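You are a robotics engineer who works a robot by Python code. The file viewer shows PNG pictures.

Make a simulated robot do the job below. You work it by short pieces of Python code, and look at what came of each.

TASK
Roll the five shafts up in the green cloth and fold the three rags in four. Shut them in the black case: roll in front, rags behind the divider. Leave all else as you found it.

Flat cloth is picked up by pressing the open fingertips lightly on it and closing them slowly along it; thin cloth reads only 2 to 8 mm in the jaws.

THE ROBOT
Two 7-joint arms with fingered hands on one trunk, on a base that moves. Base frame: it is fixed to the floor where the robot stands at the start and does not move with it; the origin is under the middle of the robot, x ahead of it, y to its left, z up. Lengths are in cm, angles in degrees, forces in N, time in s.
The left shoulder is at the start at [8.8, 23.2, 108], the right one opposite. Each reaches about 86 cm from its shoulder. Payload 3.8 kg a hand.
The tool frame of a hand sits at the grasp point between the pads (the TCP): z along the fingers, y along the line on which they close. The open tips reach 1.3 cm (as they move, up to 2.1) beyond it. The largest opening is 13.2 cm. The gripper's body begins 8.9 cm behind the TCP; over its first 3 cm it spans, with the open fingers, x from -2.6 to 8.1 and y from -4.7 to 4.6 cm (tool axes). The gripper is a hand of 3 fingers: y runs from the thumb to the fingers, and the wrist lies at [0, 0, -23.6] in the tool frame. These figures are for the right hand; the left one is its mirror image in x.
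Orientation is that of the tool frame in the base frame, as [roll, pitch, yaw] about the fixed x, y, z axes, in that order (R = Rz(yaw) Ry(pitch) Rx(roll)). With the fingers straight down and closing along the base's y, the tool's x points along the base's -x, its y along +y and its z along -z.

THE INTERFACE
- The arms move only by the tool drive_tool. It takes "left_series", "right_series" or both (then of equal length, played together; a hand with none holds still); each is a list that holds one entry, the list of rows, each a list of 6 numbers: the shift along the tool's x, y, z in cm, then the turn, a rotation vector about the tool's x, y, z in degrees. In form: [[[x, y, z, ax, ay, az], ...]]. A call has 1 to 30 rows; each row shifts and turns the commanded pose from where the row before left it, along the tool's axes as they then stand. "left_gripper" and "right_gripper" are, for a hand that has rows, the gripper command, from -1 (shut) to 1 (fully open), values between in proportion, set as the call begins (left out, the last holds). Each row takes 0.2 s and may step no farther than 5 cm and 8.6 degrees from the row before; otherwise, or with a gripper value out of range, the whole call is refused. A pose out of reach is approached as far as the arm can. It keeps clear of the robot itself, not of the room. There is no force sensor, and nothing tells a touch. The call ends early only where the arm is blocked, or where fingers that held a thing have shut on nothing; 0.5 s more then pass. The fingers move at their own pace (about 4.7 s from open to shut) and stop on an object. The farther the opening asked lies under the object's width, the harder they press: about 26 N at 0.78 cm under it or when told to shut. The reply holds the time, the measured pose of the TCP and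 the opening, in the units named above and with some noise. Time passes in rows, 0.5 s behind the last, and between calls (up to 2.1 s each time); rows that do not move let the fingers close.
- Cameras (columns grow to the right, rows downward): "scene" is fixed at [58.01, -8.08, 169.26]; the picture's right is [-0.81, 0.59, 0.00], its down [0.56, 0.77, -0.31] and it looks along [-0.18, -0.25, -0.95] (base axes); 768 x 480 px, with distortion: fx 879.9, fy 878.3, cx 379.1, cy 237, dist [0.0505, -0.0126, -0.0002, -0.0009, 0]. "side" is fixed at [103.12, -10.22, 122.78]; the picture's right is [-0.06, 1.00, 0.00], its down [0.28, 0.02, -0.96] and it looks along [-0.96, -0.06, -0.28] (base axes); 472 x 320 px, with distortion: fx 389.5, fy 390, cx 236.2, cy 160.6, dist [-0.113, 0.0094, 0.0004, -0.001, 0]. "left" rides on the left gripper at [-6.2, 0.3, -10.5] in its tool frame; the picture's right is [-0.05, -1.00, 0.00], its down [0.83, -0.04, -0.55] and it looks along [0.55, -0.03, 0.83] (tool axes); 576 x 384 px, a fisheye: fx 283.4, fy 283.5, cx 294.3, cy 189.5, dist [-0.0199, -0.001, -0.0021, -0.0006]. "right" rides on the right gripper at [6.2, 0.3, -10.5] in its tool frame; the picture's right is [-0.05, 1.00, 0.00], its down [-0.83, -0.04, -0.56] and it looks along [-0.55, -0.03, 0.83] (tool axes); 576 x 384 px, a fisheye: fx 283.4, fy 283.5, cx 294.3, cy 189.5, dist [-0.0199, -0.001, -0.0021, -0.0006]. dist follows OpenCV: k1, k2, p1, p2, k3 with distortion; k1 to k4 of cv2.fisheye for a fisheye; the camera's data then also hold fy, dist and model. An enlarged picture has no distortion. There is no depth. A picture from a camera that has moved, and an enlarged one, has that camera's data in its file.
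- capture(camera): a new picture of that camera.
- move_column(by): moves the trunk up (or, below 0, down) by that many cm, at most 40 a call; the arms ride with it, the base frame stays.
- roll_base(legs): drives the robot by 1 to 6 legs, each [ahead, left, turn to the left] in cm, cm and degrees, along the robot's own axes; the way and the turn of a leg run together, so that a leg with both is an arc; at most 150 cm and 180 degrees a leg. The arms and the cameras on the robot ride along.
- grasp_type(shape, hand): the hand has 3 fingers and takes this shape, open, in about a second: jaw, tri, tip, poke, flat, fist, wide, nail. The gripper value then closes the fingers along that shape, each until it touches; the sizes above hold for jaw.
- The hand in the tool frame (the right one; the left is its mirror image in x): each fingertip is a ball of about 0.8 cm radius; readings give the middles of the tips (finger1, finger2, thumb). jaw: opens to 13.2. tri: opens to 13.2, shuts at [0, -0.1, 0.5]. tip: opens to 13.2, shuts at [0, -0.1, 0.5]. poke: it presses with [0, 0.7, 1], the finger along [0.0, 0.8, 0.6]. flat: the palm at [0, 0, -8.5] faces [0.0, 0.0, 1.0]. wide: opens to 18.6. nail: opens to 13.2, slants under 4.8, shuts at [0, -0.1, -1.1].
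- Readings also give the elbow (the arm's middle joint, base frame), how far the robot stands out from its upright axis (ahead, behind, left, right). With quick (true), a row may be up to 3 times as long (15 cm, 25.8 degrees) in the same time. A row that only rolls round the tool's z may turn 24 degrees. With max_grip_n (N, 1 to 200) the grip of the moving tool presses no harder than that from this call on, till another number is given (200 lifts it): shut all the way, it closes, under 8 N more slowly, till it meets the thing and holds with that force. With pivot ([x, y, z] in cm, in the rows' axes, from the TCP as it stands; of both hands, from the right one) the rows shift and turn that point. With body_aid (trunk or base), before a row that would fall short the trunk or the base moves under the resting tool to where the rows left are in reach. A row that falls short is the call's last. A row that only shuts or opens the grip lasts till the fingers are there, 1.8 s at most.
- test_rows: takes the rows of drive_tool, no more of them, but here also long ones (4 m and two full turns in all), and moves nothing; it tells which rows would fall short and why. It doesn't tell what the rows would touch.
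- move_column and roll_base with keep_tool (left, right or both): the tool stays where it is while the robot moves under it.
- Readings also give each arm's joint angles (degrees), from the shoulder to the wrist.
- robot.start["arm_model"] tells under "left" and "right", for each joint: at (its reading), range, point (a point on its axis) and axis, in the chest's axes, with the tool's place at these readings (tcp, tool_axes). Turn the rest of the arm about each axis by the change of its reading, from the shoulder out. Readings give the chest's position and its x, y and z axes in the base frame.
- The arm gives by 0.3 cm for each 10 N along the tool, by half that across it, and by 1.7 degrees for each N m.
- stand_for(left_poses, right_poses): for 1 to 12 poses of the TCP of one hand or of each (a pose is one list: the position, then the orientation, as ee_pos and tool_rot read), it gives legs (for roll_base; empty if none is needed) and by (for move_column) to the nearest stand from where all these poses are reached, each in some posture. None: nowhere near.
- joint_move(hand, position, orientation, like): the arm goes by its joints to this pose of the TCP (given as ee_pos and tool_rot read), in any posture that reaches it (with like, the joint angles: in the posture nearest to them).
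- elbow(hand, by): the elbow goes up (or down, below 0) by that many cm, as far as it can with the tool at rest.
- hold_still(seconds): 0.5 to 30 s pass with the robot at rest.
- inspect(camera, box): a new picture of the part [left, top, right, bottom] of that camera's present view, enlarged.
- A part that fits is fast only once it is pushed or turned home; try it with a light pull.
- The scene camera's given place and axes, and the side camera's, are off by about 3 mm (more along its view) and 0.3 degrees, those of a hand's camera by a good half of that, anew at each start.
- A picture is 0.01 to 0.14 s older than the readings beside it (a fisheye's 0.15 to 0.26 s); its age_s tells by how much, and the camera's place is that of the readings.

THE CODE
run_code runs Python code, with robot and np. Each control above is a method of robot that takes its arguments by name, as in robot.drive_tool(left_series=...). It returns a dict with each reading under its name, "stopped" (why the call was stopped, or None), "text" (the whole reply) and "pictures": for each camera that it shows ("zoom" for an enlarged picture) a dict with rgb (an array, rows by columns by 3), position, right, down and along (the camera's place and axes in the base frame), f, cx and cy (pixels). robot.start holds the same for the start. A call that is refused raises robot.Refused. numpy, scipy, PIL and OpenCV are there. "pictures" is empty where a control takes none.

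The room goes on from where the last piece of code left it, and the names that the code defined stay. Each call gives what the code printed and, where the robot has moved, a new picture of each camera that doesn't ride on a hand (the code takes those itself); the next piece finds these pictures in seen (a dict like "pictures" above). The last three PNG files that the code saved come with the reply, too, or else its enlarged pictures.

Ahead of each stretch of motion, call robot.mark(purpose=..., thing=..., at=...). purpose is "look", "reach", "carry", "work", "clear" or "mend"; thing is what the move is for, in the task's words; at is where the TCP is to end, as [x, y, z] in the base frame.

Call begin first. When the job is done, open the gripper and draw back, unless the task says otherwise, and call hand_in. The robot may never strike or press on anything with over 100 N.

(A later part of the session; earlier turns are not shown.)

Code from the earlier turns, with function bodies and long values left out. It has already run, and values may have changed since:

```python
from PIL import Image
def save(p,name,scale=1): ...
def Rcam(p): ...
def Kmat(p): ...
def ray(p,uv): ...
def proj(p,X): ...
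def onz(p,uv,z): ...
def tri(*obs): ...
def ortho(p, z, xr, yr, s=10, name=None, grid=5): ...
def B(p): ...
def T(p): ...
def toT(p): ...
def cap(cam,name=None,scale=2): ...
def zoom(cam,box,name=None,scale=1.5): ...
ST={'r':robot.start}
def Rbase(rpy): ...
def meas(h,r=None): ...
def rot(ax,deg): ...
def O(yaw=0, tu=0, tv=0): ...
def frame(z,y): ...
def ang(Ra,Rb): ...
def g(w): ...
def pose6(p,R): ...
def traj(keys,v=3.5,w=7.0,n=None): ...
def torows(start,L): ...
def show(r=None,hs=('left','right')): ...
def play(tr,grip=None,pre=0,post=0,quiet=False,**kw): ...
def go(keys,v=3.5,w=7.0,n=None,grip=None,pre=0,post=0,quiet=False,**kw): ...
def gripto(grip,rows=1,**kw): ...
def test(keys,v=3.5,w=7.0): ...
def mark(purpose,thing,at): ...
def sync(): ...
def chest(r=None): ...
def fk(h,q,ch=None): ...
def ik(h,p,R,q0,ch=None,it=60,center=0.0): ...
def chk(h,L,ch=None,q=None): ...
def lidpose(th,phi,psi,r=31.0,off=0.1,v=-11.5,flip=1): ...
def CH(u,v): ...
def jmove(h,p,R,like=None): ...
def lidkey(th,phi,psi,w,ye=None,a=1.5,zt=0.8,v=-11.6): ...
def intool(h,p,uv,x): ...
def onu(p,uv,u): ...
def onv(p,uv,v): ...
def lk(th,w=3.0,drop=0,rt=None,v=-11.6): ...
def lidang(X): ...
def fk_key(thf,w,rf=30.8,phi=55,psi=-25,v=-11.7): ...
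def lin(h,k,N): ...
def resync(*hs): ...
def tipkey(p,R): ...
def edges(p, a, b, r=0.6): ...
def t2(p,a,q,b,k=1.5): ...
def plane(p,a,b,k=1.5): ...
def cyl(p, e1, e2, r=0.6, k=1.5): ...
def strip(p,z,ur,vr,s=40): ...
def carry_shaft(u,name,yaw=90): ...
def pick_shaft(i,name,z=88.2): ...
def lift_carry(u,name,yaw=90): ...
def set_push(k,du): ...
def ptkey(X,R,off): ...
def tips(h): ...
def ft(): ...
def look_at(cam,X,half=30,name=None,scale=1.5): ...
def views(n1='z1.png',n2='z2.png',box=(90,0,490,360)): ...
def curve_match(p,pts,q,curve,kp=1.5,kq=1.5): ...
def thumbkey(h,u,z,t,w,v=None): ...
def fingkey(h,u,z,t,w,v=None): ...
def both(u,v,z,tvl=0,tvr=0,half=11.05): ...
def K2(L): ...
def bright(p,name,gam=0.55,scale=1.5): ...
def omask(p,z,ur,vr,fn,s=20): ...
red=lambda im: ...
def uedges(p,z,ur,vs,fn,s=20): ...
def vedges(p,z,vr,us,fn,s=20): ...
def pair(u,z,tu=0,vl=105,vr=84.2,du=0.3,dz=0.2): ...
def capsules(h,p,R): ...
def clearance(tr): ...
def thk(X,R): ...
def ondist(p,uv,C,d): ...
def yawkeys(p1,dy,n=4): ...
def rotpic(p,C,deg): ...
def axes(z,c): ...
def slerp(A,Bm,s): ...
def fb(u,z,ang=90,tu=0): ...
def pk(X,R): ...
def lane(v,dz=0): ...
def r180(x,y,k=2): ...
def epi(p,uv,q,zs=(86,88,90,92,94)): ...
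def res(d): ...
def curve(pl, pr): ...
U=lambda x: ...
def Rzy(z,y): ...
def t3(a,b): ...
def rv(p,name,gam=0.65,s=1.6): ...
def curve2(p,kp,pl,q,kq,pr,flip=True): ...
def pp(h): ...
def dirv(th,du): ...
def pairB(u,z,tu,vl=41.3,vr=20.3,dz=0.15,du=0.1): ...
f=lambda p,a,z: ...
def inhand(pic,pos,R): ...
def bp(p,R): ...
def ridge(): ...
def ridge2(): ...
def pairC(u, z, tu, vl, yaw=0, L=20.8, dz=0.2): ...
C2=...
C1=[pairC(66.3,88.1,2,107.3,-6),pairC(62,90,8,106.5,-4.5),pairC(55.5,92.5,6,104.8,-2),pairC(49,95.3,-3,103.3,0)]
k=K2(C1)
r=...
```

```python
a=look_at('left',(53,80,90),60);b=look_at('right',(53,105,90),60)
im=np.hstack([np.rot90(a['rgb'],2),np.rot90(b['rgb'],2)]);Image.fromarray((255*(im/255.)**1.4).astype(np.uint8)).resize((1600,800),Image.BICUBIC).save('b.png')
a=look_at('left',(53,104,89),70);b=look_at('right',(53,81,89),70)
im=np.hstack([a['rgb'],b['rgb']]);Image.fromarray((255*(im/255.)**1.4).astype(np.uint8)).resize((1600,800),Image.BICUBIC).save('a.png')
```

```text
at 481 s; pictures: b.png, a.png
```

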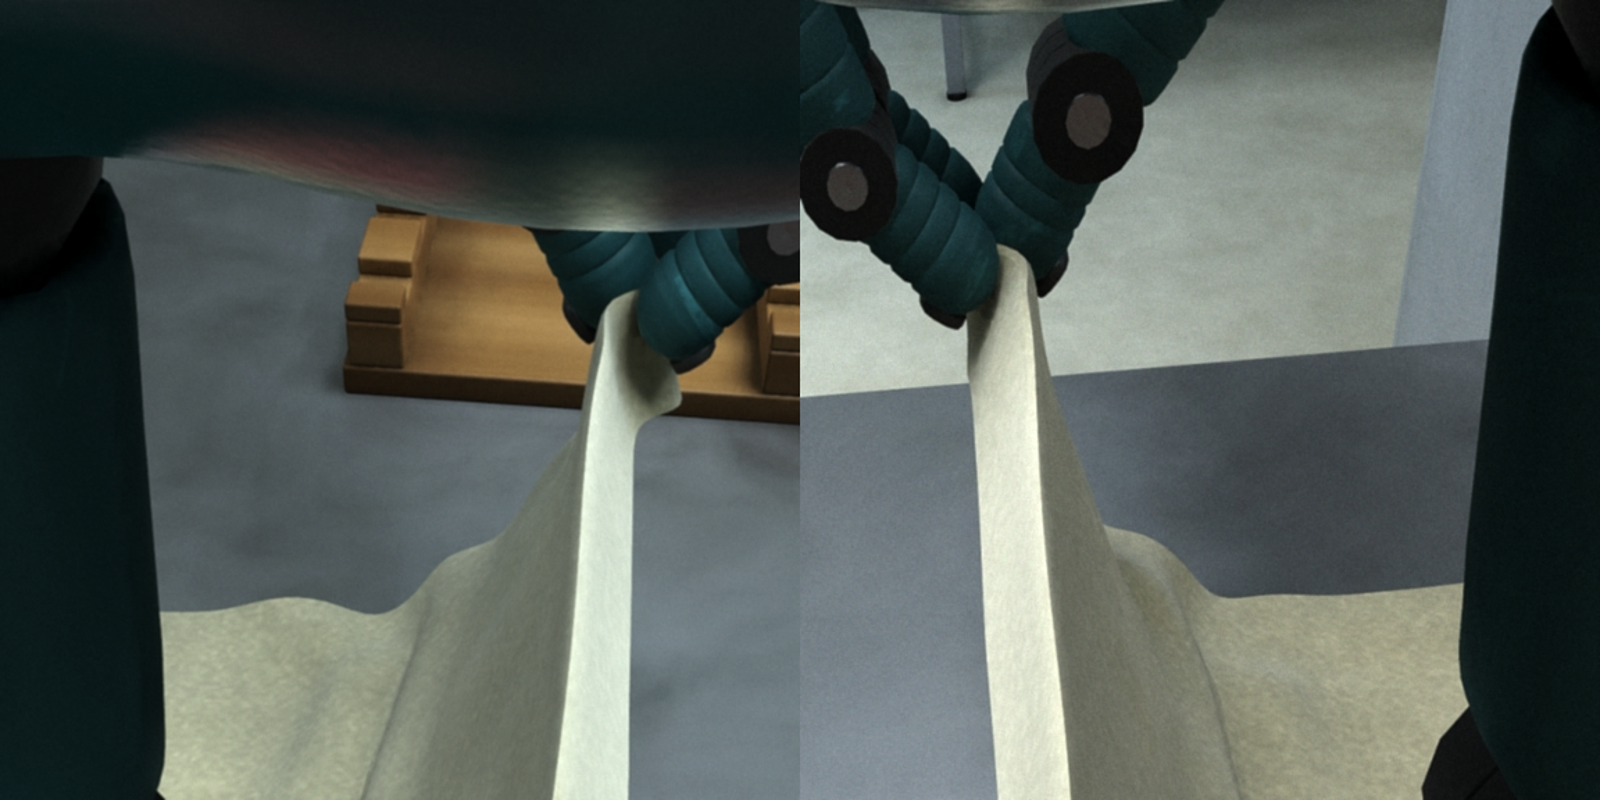

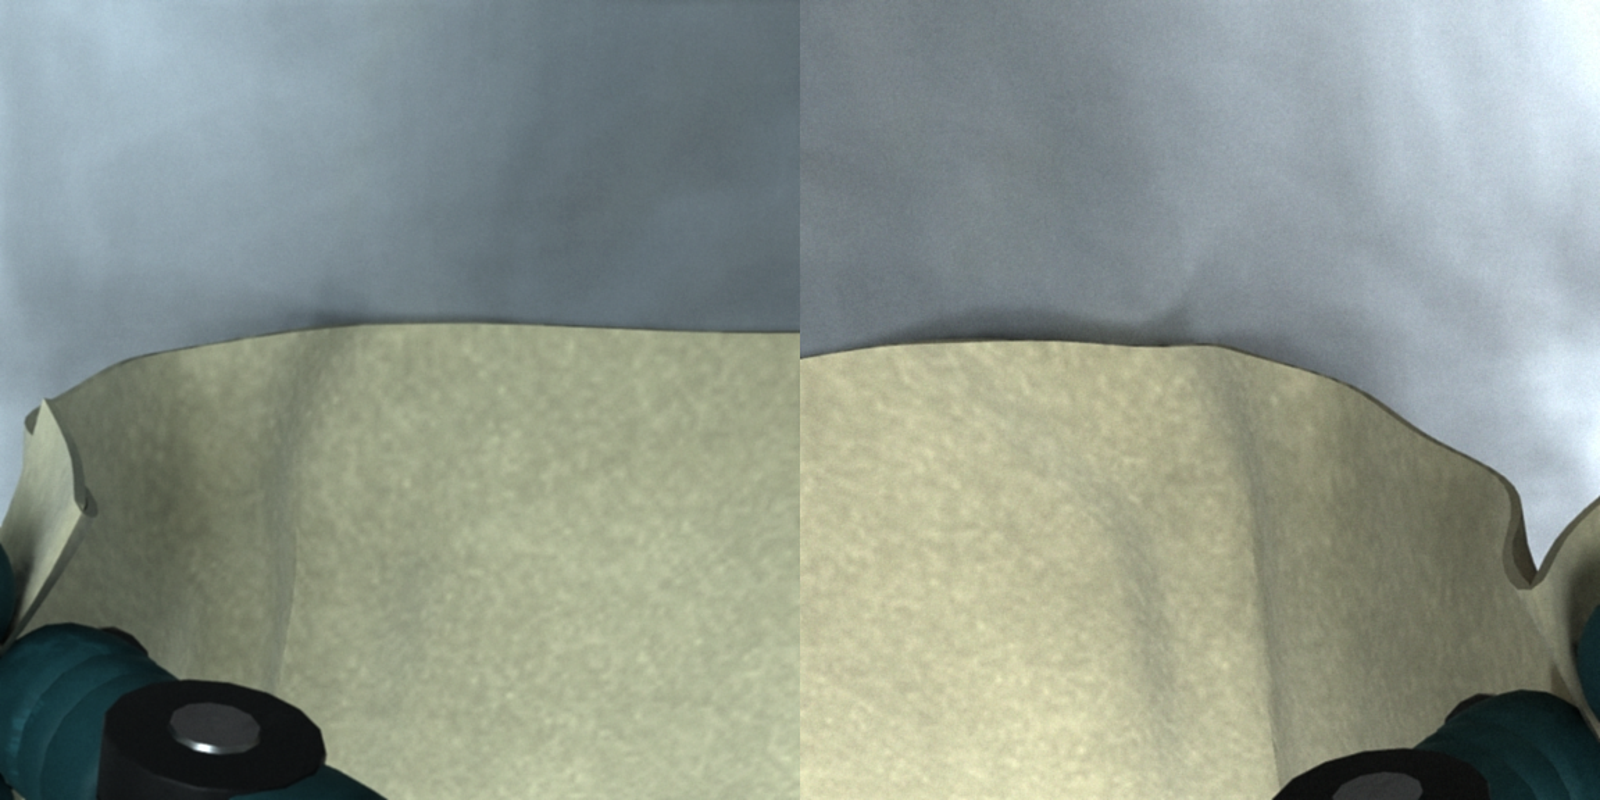

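```python
C2=[pairC(50.5,95.6,-7,103.3,0.3),pairC(55,95.1,-15,103.4,1),pairC(58.8,92.6,-24,103.4,1.6),pairC(61.1,90.1,-30,103.4,2),pairC(62.1,88.4,-33,103.4,2)]
k=K2(C2);r=test(k,1.5,6)
if 'every row' in r['text']:
    mark('work','cream rag',C2[-1][1][0])
    r=go(k,v=[1.3,1.6,1.5,1.2,1.0],w=6,post=1)
    pl1=zoom('left',[60,0,520,300]);bright(pl1,'a.png',1.0,1.5)
    pl2=zoom('right',[60,0,520,300]);bright(pl2,'b.png',1.0,1.5)
```

```text
12 rows: every row is in reach
left fingertips at the last pose, as now bent (base frame): [[74.2, 95.7, 88.6], [74.1, 93.3, 88.6], [75.3, 94.4, 87.9]]
right fingertips at the last pose, as now bent (base frame): [[72.0, 72.6, 88.8], [72.3, 75.0, 88.8], [73.4, 73.7, 88.1]]
left p [ 61.96 103.36  88.77] err [-0.05 -0.04 -0.05] aerr 0.3 w 0.0 q [125.8, 60.3, -103.0, 79.7, -48.3, 98.9, 42.1] elb [ 51. 121. 116.]
right p [62.68 82.67 89.01] err [-0.06  0.05 -0.01] aerr 0.1 w 0.0 q [124.3, 28.8, -91.0, 56.5, -48.8, 103.7, 51.9] elb [ 55.  61. 112.]
t 484.6 stopped None chest [ 18.61  82.97 106.8 ]
at 485 s; pictures: scene, side, a.png, b.png
```

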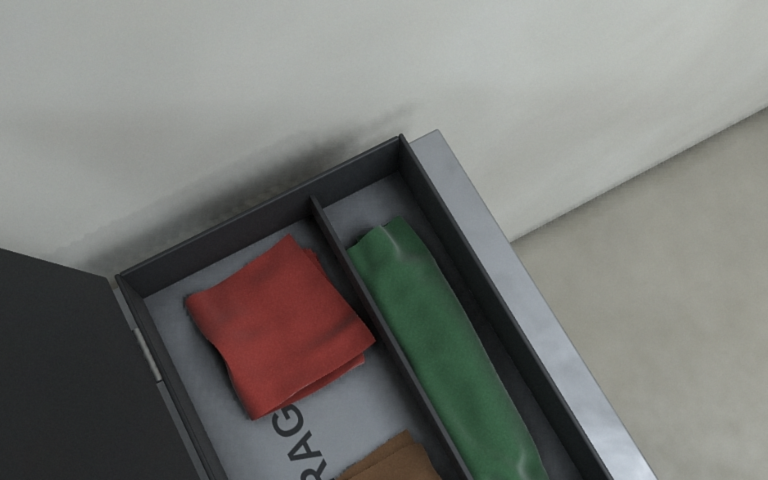

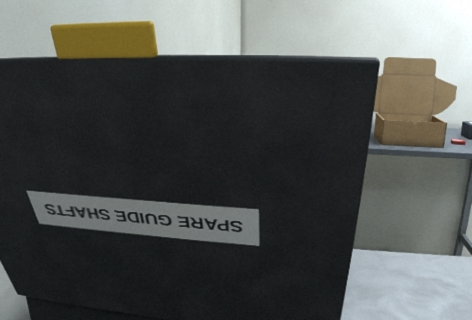

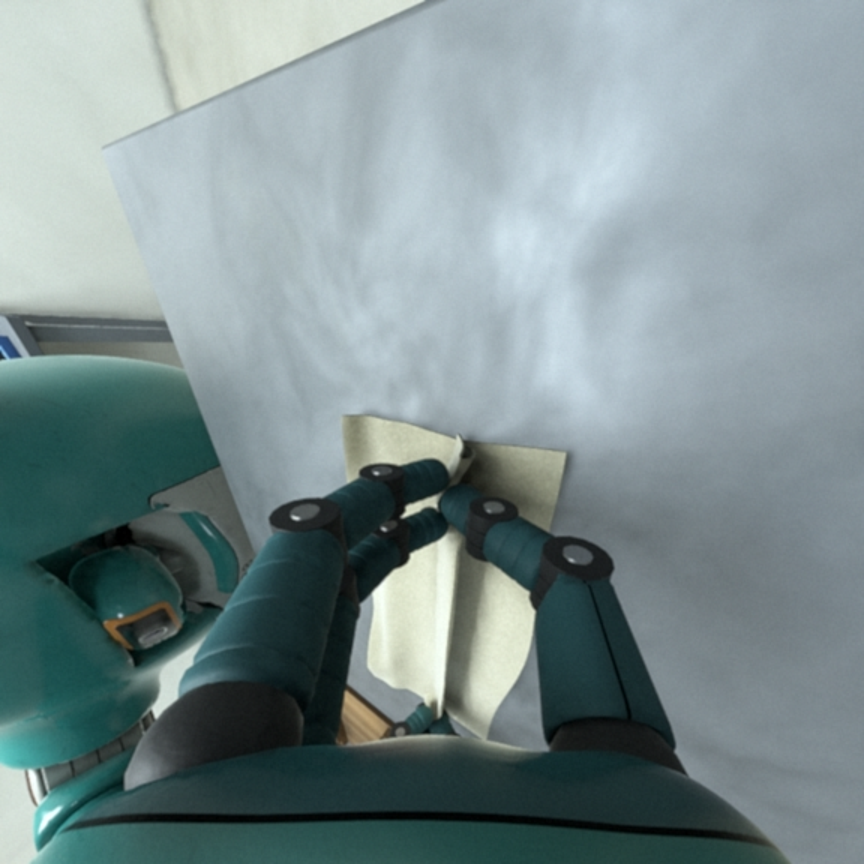

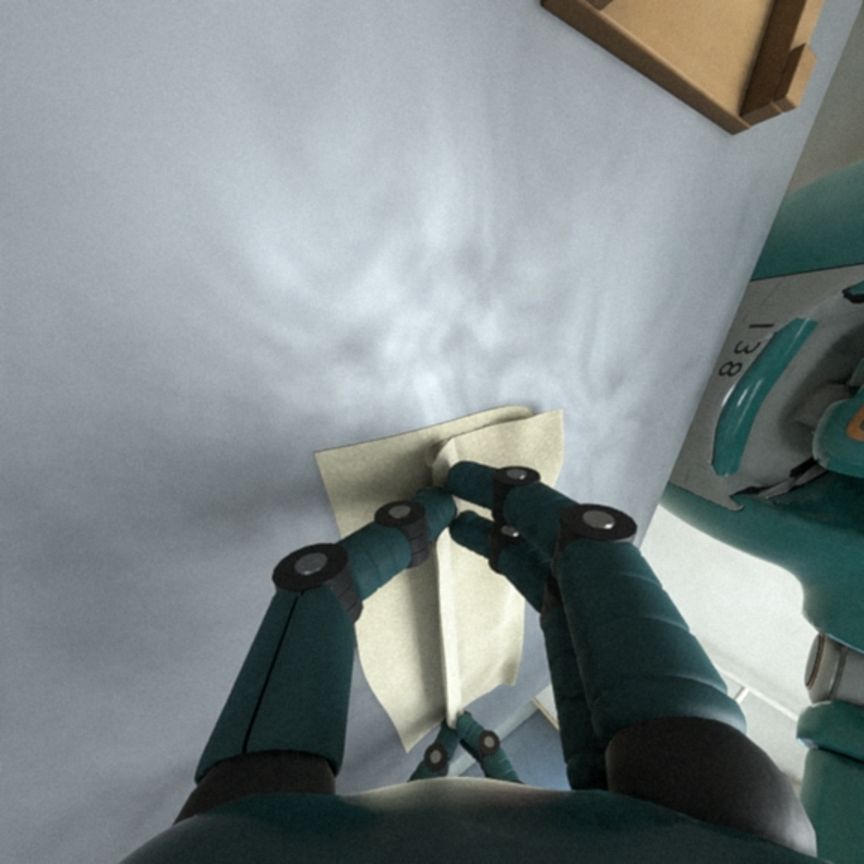

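```python
f=lambda p,a,z:onz(p,(a[0]/1.5,a[1]/1.5),z).round(1)
print('R hem',f(pl2,(315,453),86.4),'crease',f(pl2,(563,410),87.2),f(pl2,(563,410),87.8))
print('L hem',f(pl1,(566,452),85.9),'crease',f(pl1,(343,416),86.7),f(pl1,(343,416),87.3))
print('tri: R hem',t2(pl2,(315,453),pl1,(488,737)),'L hem',t2(pl1,(566,452),pl2,(408,752)),'L crease',t2(pl1,(343,416),pl2,(515,685)),'R crease',t2(pl2,(563,410),pl1,(368,668)))
a=look_at('left',(57,105,87),60);b=look_at('right',(58,81,87),60)
im=np.hstack([a['rgb'],b['rgb']]);Image.fromarray((255*(im/255.)**1.3).astype(np.uint8)).resize((1600,800),Image.BICUBIC).save('a.png')
```

```text
R hem [66.7 80.1 86.4] crease [54.  80.1 87.2] [54.8 79.9 87.8]
L hem [ 65.3 106.   85.9] crease [ 53.7 105.1  86.7] [ 54.5 105.4  87.3]
tri: R hem (array([66.34, 80.37, 85.43]), [0.21, 0.21]) L hem (array([ 65.59, 106.24,  86.57]), [0.22, 0.22]) L crease (array([ 54.65, 105.46,  87.54]), [0.08, 0.08]) R crease (array([53.25, 80.22, 86.8 ]), [0.14, 0.14])
at 486 s; pictures: a.png
```

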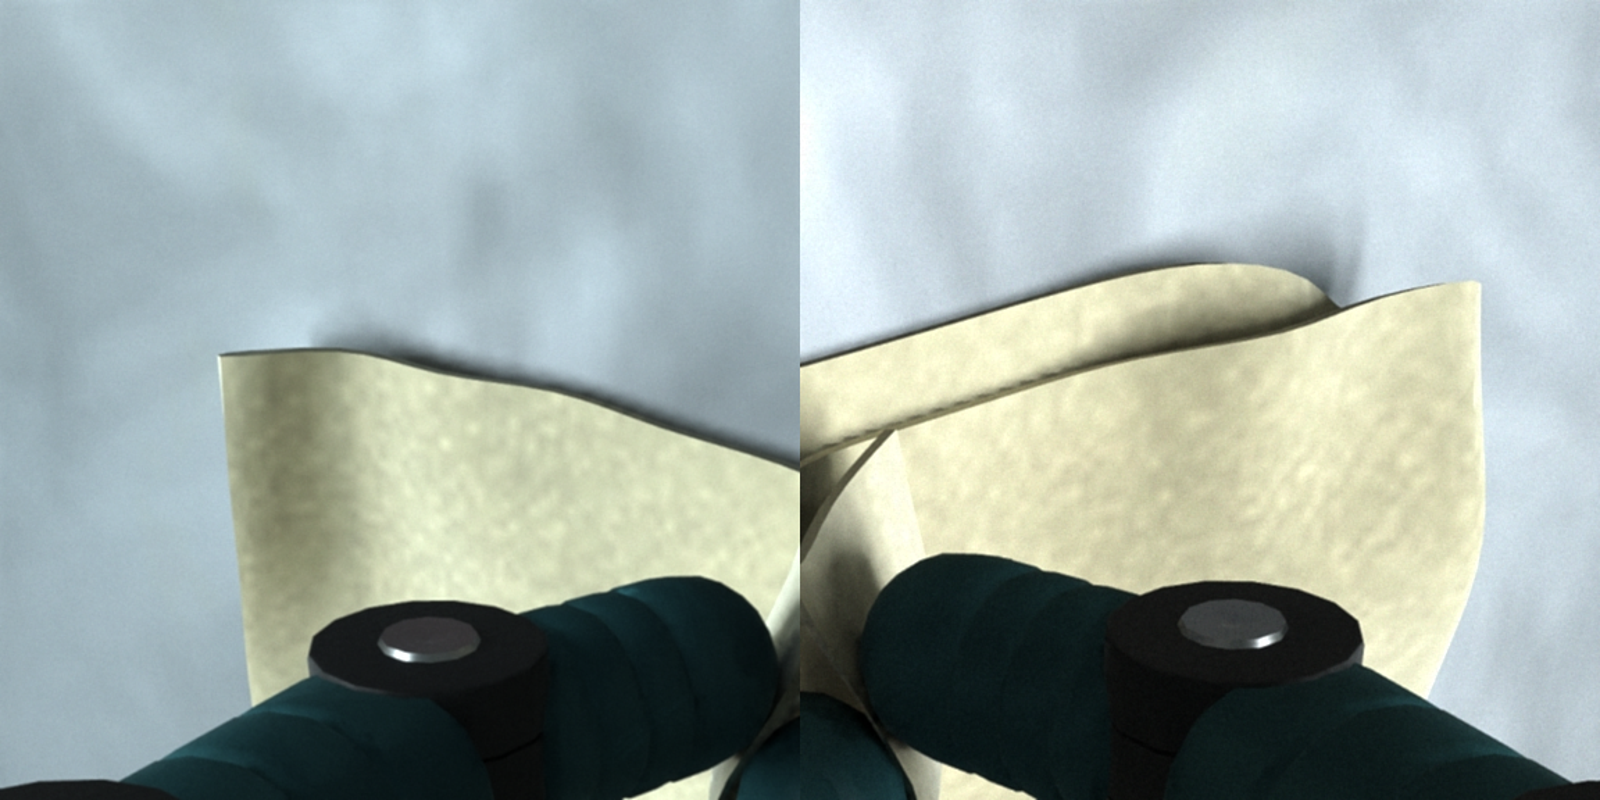

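```python
a=look_at('left',(58,80,87),40);b=look_at('right',(58,105.5,87),40)
im=np.hstack([np.rot90(a['rgb'],2),np.rot90(b['rgb'],2)]);Image.fromarray((255*(im/255.)**1.5).astype(np.uint8)).resize((1700,850),Image.BICUBIC).save('b.png')
a=look_at('left',(61.5,105,88),45);b=look_at('right',(62.3,81,88.3),45)
im=np.hstack([a['rgb'],b['rgb']]);Image.fromarray((255*(im/255.)**1.1).astype(np.uint8)).resize((1600,800),Image.BICUBIC).save('a.png')
```

```text
at 486 s; pictures: b.png, a.png
```

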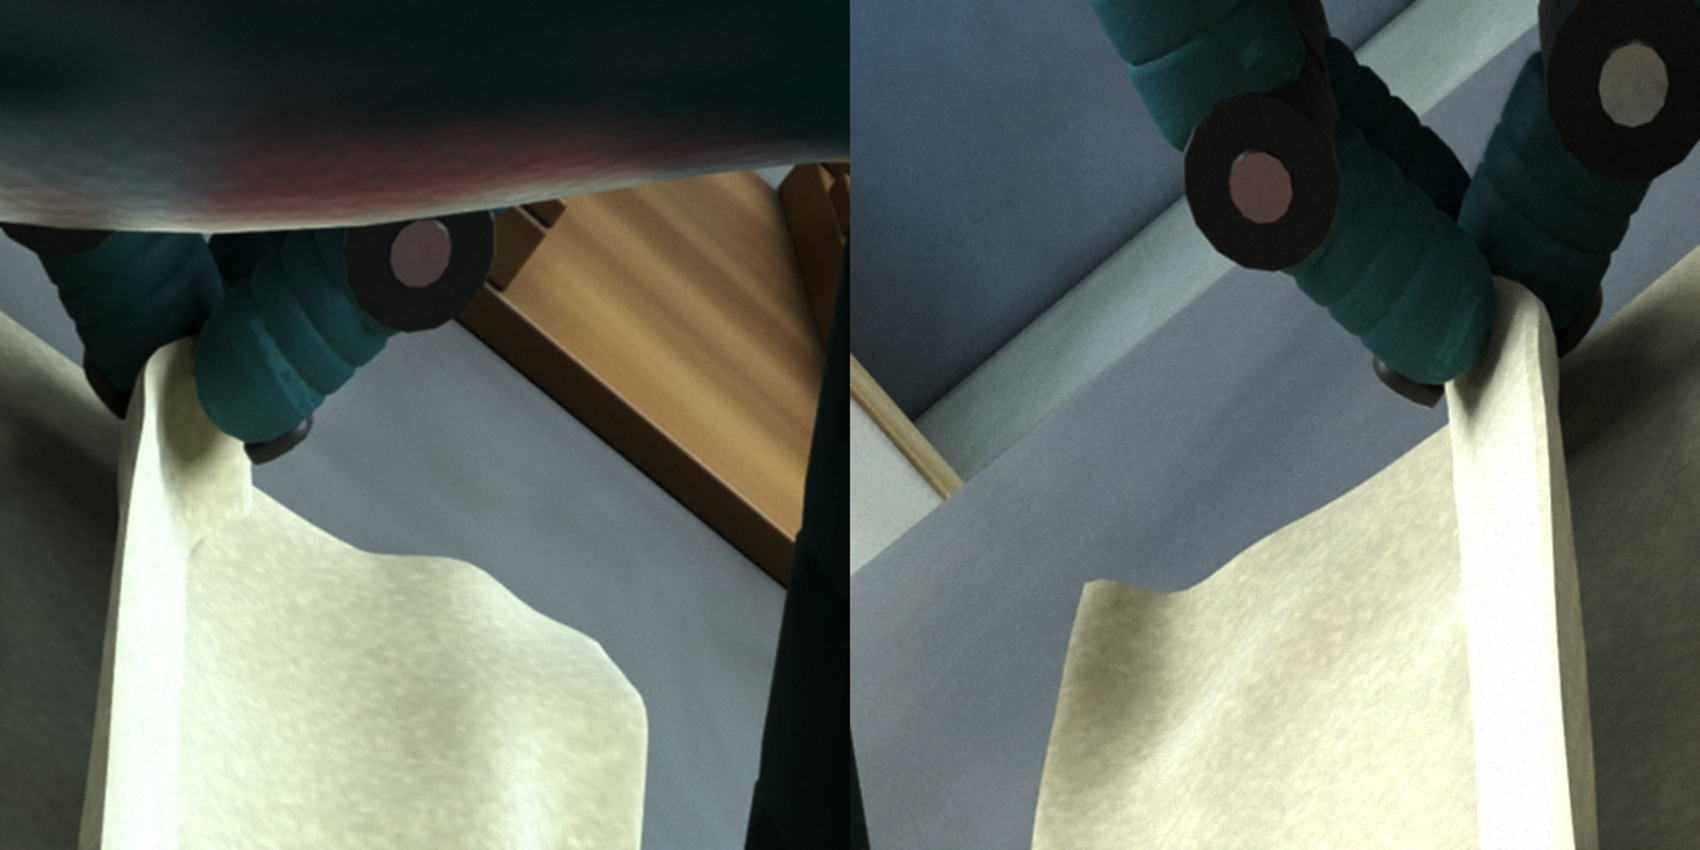

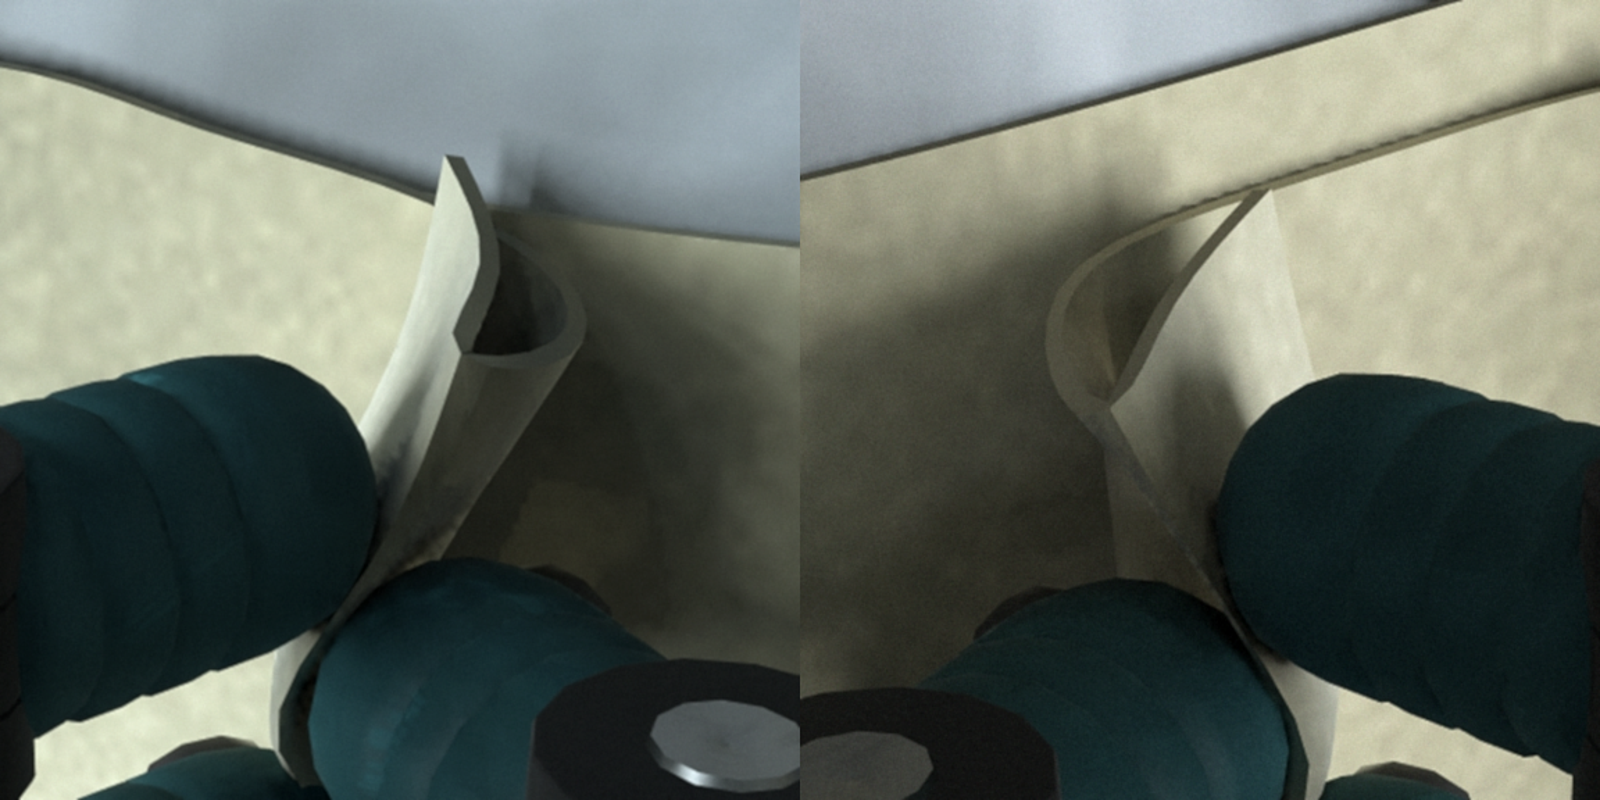

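```python
mark('clear','cream rag',(64,84,96))
k=K2([pairC(62.6,88.6,-33,103.4,2),pairC(63.4,88.9,-32,103.4,2)])
r=go(k,n=[3,3],grip={'left':3.2,'right':3.2})
a=look_at('left',(62,105,87.5),75);b=look_at('right',(63,81,87.8),75)
im=np.hstack([a['rgb'],b['rgb']]);Image.fromarray((255*(im/255.)**1.1).astype(np.uint8)).resize((1600,800),Image.BICUBIC).save('a.png')
a=look_at('left',(62,83,87.5),45);b=look_at('right',(62,103,87.5),45)
im=np.hstack([np.rot90(a['rgb'],2),np.rot90(b['rgb'],2)]);Image.fromarray((255*(im/255.)**1.5).astype(np.uint8)).resize((1600,800),Image.BICUBIC).save('b.png')
```

```text
left p [ 63.25 103.38  89.28] err [-0.05 -0.02 -0.04] aerr 0.2 w 3.17 q [126.0, 58.8, -102.6, 76.2, -48.7, 100.2, 40.8] elb [ 52. 120. 116.]
right p [64.01 82.63 89.51] err [-0.02  0.02 -0.01] aerr 0.1 w 3.2 q [124.9, 27.3, -91.2, 52.1, -49.7, 105.2, 49.8] elb [ 55.  62. 112.]
t 487.6 stopped None chest [ 18.63  82.97 106.8 ]
at 488 s; pictures: scene, side, a.png, b.png
```

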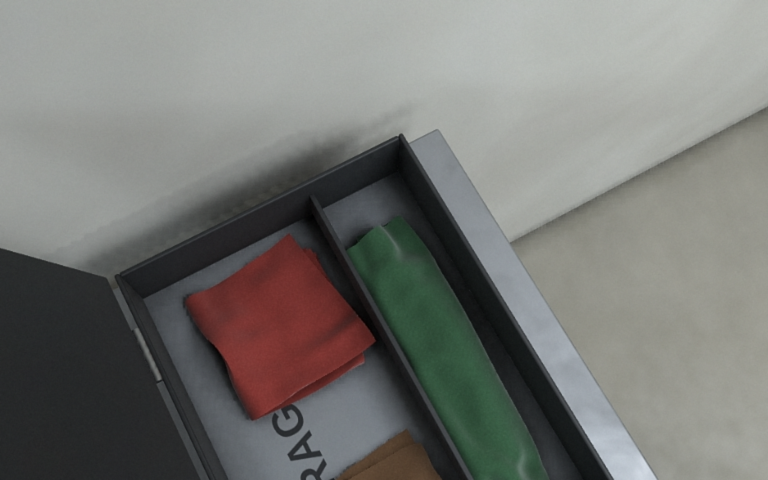

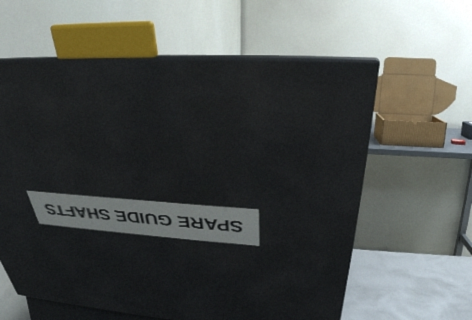

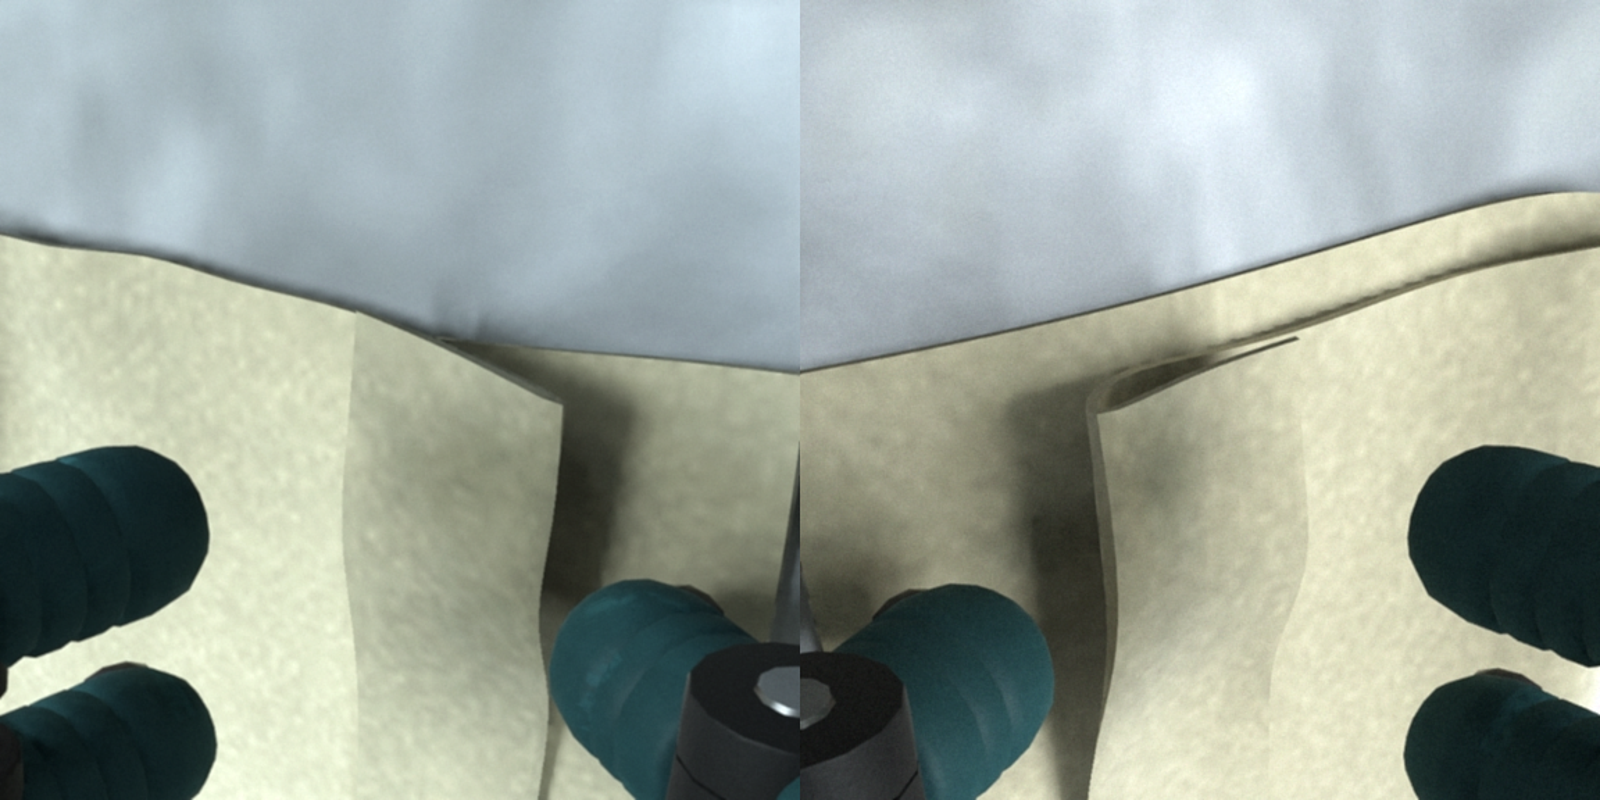

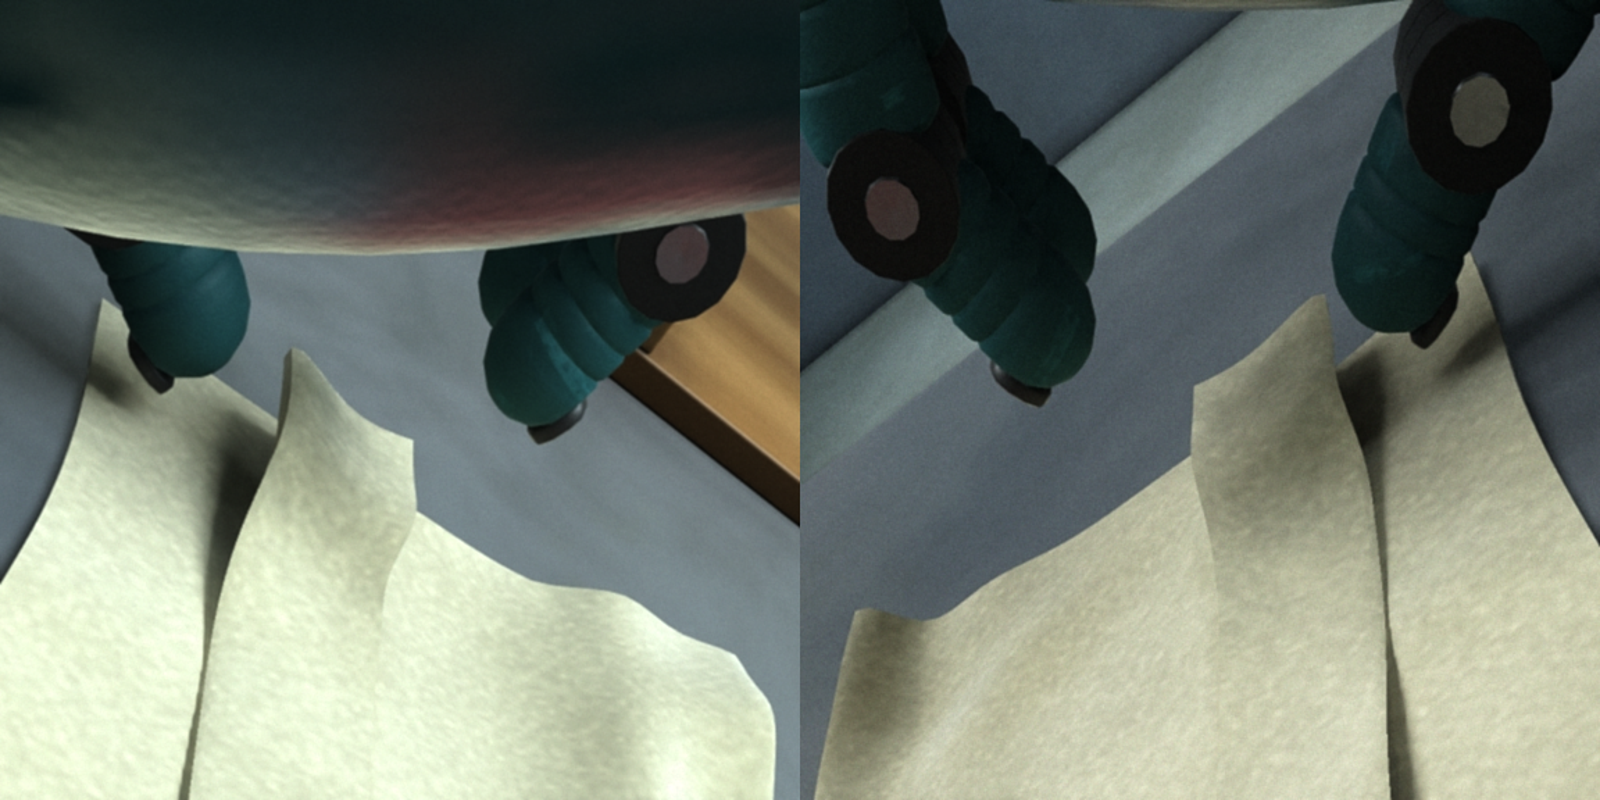

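```python
oL=look_at('left',(62,105,87.5),75);oR=look_at('right',(63,81,87.8),75)
xR=look_at('left',(62,83,87.5),45);xL=look_at('right',(62,103,87.5),45)
k_=800/576
def own(p,a,off=0): return (p,((a[0]-off)/k_,a[1]/k_))
def opp(p,a,off=0): return (p,r180(a[0]-off,a[1],k_))
def tipsT(h):
    p,R=meas(h);return [p+R@np.array(t) for t in ST['r'][h+'_fingertips']]
for h,o,x,offo,offx,pts,ballpx in (('left',oL,xL,0,800,dict(corner=((357,312),(1195,385)),crease=((562,405),(1322,296)),hem=(None,None)),dict(inner=(1036,330),thumb=(1390,272))),
                            ('right',oR,xR,800,0,dict(corner=((1298,340),(413,440)),crease=((1097,412),(293,348))),dict(inner=(542,368),thumb=(190,318)))):
    tp=tipsT(h);print(h,'tips',[t.round(2) for t in tp])
    for t in tp: print('   proj opp',((575.5-proj(x,t)[0])*k_+[offx,0]).round(0),'own',(proj(o,t)[0]*k_+[offo,0]).round(0))
    for nm,(a,b) in pts.items():
        if a: print('  ',nm,tri(own(o,a,offo),opp(x,b,offx)))
```

```text
left tips [array([ 60.94, 104.47,  90.13]), array([ 60.98, 102.1 ,  90.02]), array([ 65.24, 103.47,  87.65])]
   proj opp [1042.  276.] own [135. 541.]
   proj opp [1041.  365.] own [153. 758.]
   proj opp [1396.  292.] own [671. 688.]
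   corner (array([ 61.42, 106.  ,  87.23]), [0.14, 0.14])
   crease (array([ 63.77, 105.7 ,  87.35]), [0.17, 0.17])
right tips [array([61.83, 81.39, 90.37]), array([61.58, 83.7 , 90.33]), array([65.85, 82.71, 87.89])]
   proj opp [515. 227.] own [1467.  531.]
   proj opp [528. 314.] own [1466.  742.]
   proj opp [169. 252.] own [955. 674.]
   corner (array([61.18, 80.57, 86.94]), [0.07, 0.07])
   crease (array([63.6 , 80.84, 87.06]), [0.14, 0.14])
at 488 s; pictures: 861_zoom.png, 863_zoom.png, 865_zoom.png
```

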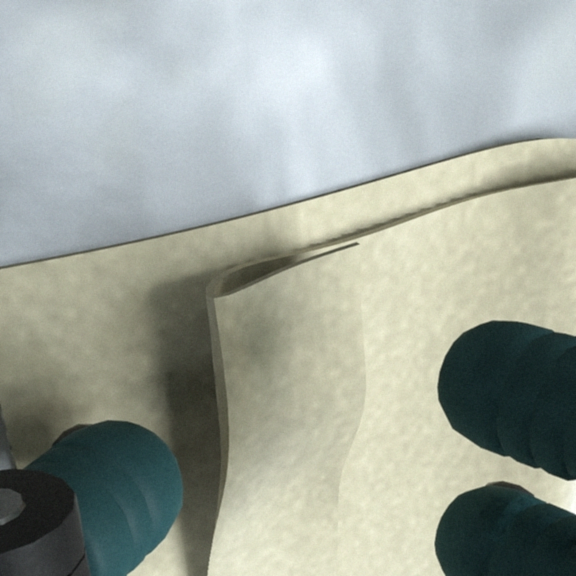

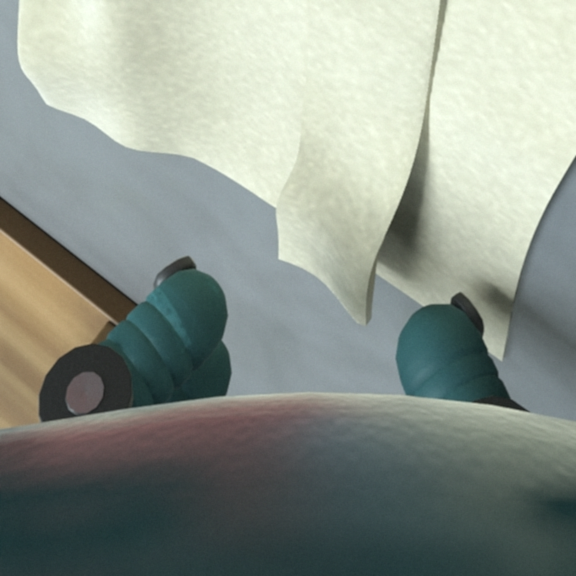

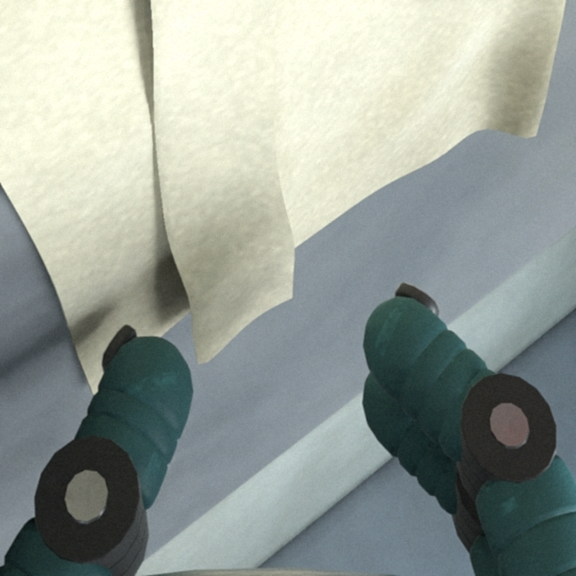

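```python
sh={'left':np.array([1041-1036,365-330+0])*0.5+np.array([1396-1390,292-272])*0.5,'right':np.array([528-542,314-368])*0.5+np.array([169-190,252-318])*0.5}
print(sh)
def trace(h,o,x,offo,offx,pl,pr):
    pr=np.array(pr,float)+sh[h];S=np.concatenate([np.linspace(a,b,40) for a,b in zip(pr[:-1],pr[1:])])
    for a in pl:
        best=min((tri(own(o,a,offo),opp(x,b,offx)) for b in S),key=lambda t:t[1][0]);print('  ',a,best)
def onv_(x,a,off,h,v): 
    p_,uv=opp(x,np.array(a)+sh[h],off);return onv(p_,uv,v).round(2)
print('left corner',tri(own(oL,(357,312)),opp(xL,np.array((1195,385))+sh['left'],800)),'crease',tri(own(oL,(562,405)),opp(xL,np.array((1322,296))+sh['left'],800)))
print('right corner',tri(own(oR,(1298,340),800),opp(xR,np.array((413,440))+sh['right'])),'crease',tri(own(oR,(1097,412),800),opp(xR,np.array((293,348))+sh['right'])))
print('top layer side edge L',onv_(xL,(1192,457),800,'left',105.8),onv_(xL,(1100,520),800,'left',105.7),'hem',onv_(xL,(1472,255),800,'left',106.1))
print('top layer side edge R',onv_(xR,(417,512),0,'right',80.6),onv_(xR,(500,565),0,'right',80.5),'hem',onv_(xR,(103,298),0,'right',80.1))
# edge: v from the own view at an assumed height, (u,z) from the opposite view
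for h,o,offo,pl in (('left',oL,0,[(357,312),(347,430),(343,520),(350,600),(358,700),(358,790)]),('right',oR,800,[(1298,340),(1303,450),(1307,530),(1298,600),(1272,690),(1270,790)])):
    print(h)
    for a in pl: print('  ',a,[onz(*own(o,a,offo),z).round(2) for z in (86.4,87.0,87.6)])
for h,x,offx,pl in (('left',xL,800,[(1195,385),(1191,455),(1200,520),(1215,580),(1218,680),(1220,790)]),('right',xR,0,[(413,440),(417,512),(400,550),(385,590),(378,700),(377,790)])):
    print(h)
    for a in pl: print('  ',a,[onz(*opp(x,np.array(a)+sh[h],offx),z).round(2) for z in (86.4,87.0,87.6)])
```

```text
{'left': array([ 5.5, 27.5]), 'right': array([-17.5, -60. ])}
left corner (array([ 61.26, 105.89,  86.91]), [0.18, 0.18]) crease (array([ 63.65, 105.59,  87.03]), [0.19, 0.19])
right corner (array([61.76, 80.36, 87.5 ]), [0.08, 0.08]) crease (array([64.06, 80.62, 87.59]), [0.04, 0.04])
top layer side edge L [ 60.76 105.8   85.95] [ 58.9  105.7   85.97] hem [ 65.94 106.1   86.01]
top layer side edge R [61.2  80.6  86.72] [59.58 80.5  86.78] hem [66.74 80.1  86.35]
left
   (357, 312) [array([ 60.72, 105.69,  86.4 ]), array([ 61.11, 105.89,  87.  ]), array([ 61.49, 106.09,  87.6 ])]
   (347, 430) [array([ 60.69, 104.4 ,  86.4 ]), array([ 61.07, 104.67,  87.  ]), array([ 61.46, 104.94,  87.6 ])]
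   (343, 520) [array([ 60.7 , 103.34,  86.4 ]), array([ 61.09, 103.66,  87.  ]), array([ 61.48, 103.99,  87.6 ])]
   (350, 600) [array([ 60.87, 102.37,  86.4 ]), array([ 61.25, 102.74,  87.  ]), array([ 61.62, 103.12,  87.6 ])]
   (358, 700) [array([ 61.08, 101.07,  86.4 ]), array([ 61.44, 101.51,  87.  ]), array([ 61.81, 101.95,  87.6 ])]
   (358, 790) [array([61.17, 99.75, 86.4 ]), array([ 61.54, 100.26,  87.  ]), array([ 61.9 , 100.76,  87.6 ])]
right
   (1298, 340) [array([60.89, 80.74, 86.4 ]), array([61.31, 80.54, 87.  ]), array([61.73, 80.34, 87.6 ])]
   (1303, 450) [array([60.81, 82.01, 86.4 ]), array([61.23, 81.75, 87.  ]), array([61.66, 81.49, 87.6 ])]
   (1307, 530) [array([60.74, 83.02, 86.4 ]), array([61.17, 82.71, 87.  ]), array([61.6, 82.4, 87.6])]
   (1298, 600) [array([60.86, 83.92, 86.4 ]), array([61.29, 83.56, 87.  ]), array([61.71, 83.21, 87.6 ])]
   (1272, 690) [array([61.26, 85.07, 86.4 ]), array([61.66, 84.66, 87.  ]), array([62.06, 84.25, 87.6 ])]
   (1270, 790) [array([61.29, 86.58, 86.4 ]), array([61.69, 86.1 , 87.  ]), array([62.09, 85.61, 87.6 ])]
left
   (1195, 385) [array([ 61.12, 106.91,  86.4 ]), array([ 61.53, 105.43,  87.  ]), array([ 61.94, 103.95,  87.6 ])]
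   (1191, 455) [array([ 61.05, 104.84,  86.4 ]), array([ 61.46, 103.46,  87.  ]), array([ 61.87, 102.08,  87.6 ])]
   (1200, 520) [array([ 61.21, 102.83,  86.4 ]), array([ 61.62, 101.55,  87.  ]), array([ 62.02, 100.27,  87.6 ])]
   (1215, 580) [array([ 61.47, 101.01,  86.4 ]), array([61.87, 99.82, 87.  ]), array([62.26, 98.63, 87.6 ])]
   (1218, 680) [array([61.51, 98.58, 86.4 ]), array([61.9 , 97.51, 87.  ]), array([62.29, 96.43, 87.6 ])]
   (1220, 790) [array([61.52, 96.2 , 86.4 ]), array([61.91, 95.24, 87.  ]), array([62.3 , 94.29, 87.6 ])]
right
   (413, 440) [array([61.18, 77.49, 86.4 ]), array([61.55, 79.12, 87.  ]), array([61.91, 80.76, 87.6 ])]
   (417, 512) [array([61.  , 79.79, 86.4 ]), array([61.37, 81.3 , 87.  ]), array([61.75, 82.82, 87.6 ])]
   (400, 550) [array([61.27, 81.34, 86.4 ]), array([61.63, 82.78, 87.  ]), array([61.98, 84.21, 87.6 ])]
   (385, 590) [array([61.48, 82.8 , 86.4 ]), array([61.83, 84.17, 87.  ]), array([62.17, 85.53, 87.6 ])]
   (378, 700) [array([61.44, 85.82, 86.4 ]), array([61.79, 87.03, 87.  ]), array([62.14, 88.24, 87.6 ])]
   (377, 790) [array([61.33, 87.94, 86.4 ]), array([61.69, 89.05, 87.  ]), array([62.04, 90.15, 87.6 ])]
at 488 s; pictures: none, as the robot has not moved
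```

```python
def fkey(u,v,z,tu,w=3.2,yaw=2):
    R=rot('z',yaw)@O(90,tu);return np.array([u,v,z])-R@np.array([0,w/2+0.68,0.45]),R
vL,vR=104.15,81.8
k={'left':[fkey(60.1,103.7,88.8,-14),fkey(59.95,vL,87.12,5)],'right':[fkey(60.7,82.2,89.1,-14),fkey(60.55,vR,87.4,5)]}
for h in k:
    for p_,R_ in k[h]: print(h,'thumb',(p_+R_@np.array([0,-2.45,.45])).round(2))
r=test(k,1,6)
if 'every row' in r['text']:
    mark('mend','cream rag',k['right'][-1][0])
    r=go(k,v=1.0,w=6)
def flap(hf=60):
    global oL,oR,xL,xR
    oL=look_at('left',(62.3,105,87),hf+10);oR=look_at('right',(62.8,81,87.3),hf+10)
    im=np.hstack([oL['rgb'],oR['rgb']]);Image.fromarray((255*(im/255.)**1.1).astype(np.uint8)).resize((1600,800),Image.BICUBIC).save('a.png')
    xR=look_at('left',(62.8,83,87),40);xL=look_at('right',(62.3,103,87.5),40)
    im=np.hstack([np.rot90(xR['rgb'],2),np.rot90(xL['rgb'],2)]);Image.fromarray((255*(im/255.)**1.3).astype(np.uint8)).resize((1600,800),Image.BICUBIC).save('b.png')
flap()
```

```text
left thumb [ 64.69 103.86  87.66]
left thumb [ 64.66 104.31  87.53]
right thumb [65.29 82.36 87.96]
right thumb [65.26 81.96 87.81]
7 rows: every row is in reach
left fingertips at the last pose, as now bent (base frame): [[73.0, 96.7, 87.0], [72.8, 94.3, 86.9], [77.7, 95.0, 87.5]]
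right fingertips at the last pose, as now bent (base frame): [[70.5, 72.0, 87.3], [70.7, 74.4, 87.2], [75.4, 72.7, 87.8]]
left p [ 62.07 104.26  87.73] err [-0.11  0.04 -0.04] aerr 0.2 w 3.17 q [134.7, 78.7, -105.5, 118.6, -79.9, 70.6, 66.0] elb [ 44. 128. 119.]
right p [62.76 81.85 88.04] err [-0.02 -0.03 -0.01] aerr 0.3 w 3.2 q [135.4, 44.8, -97.6, 102.0, -76.1, 71.9, 79.8] elb [ 53.  54. 119.]
t 489.3 stopped None chest [ 18.61  82.96 106.75]
at 489 s; pictures: scene, side, a.png, b.png
```

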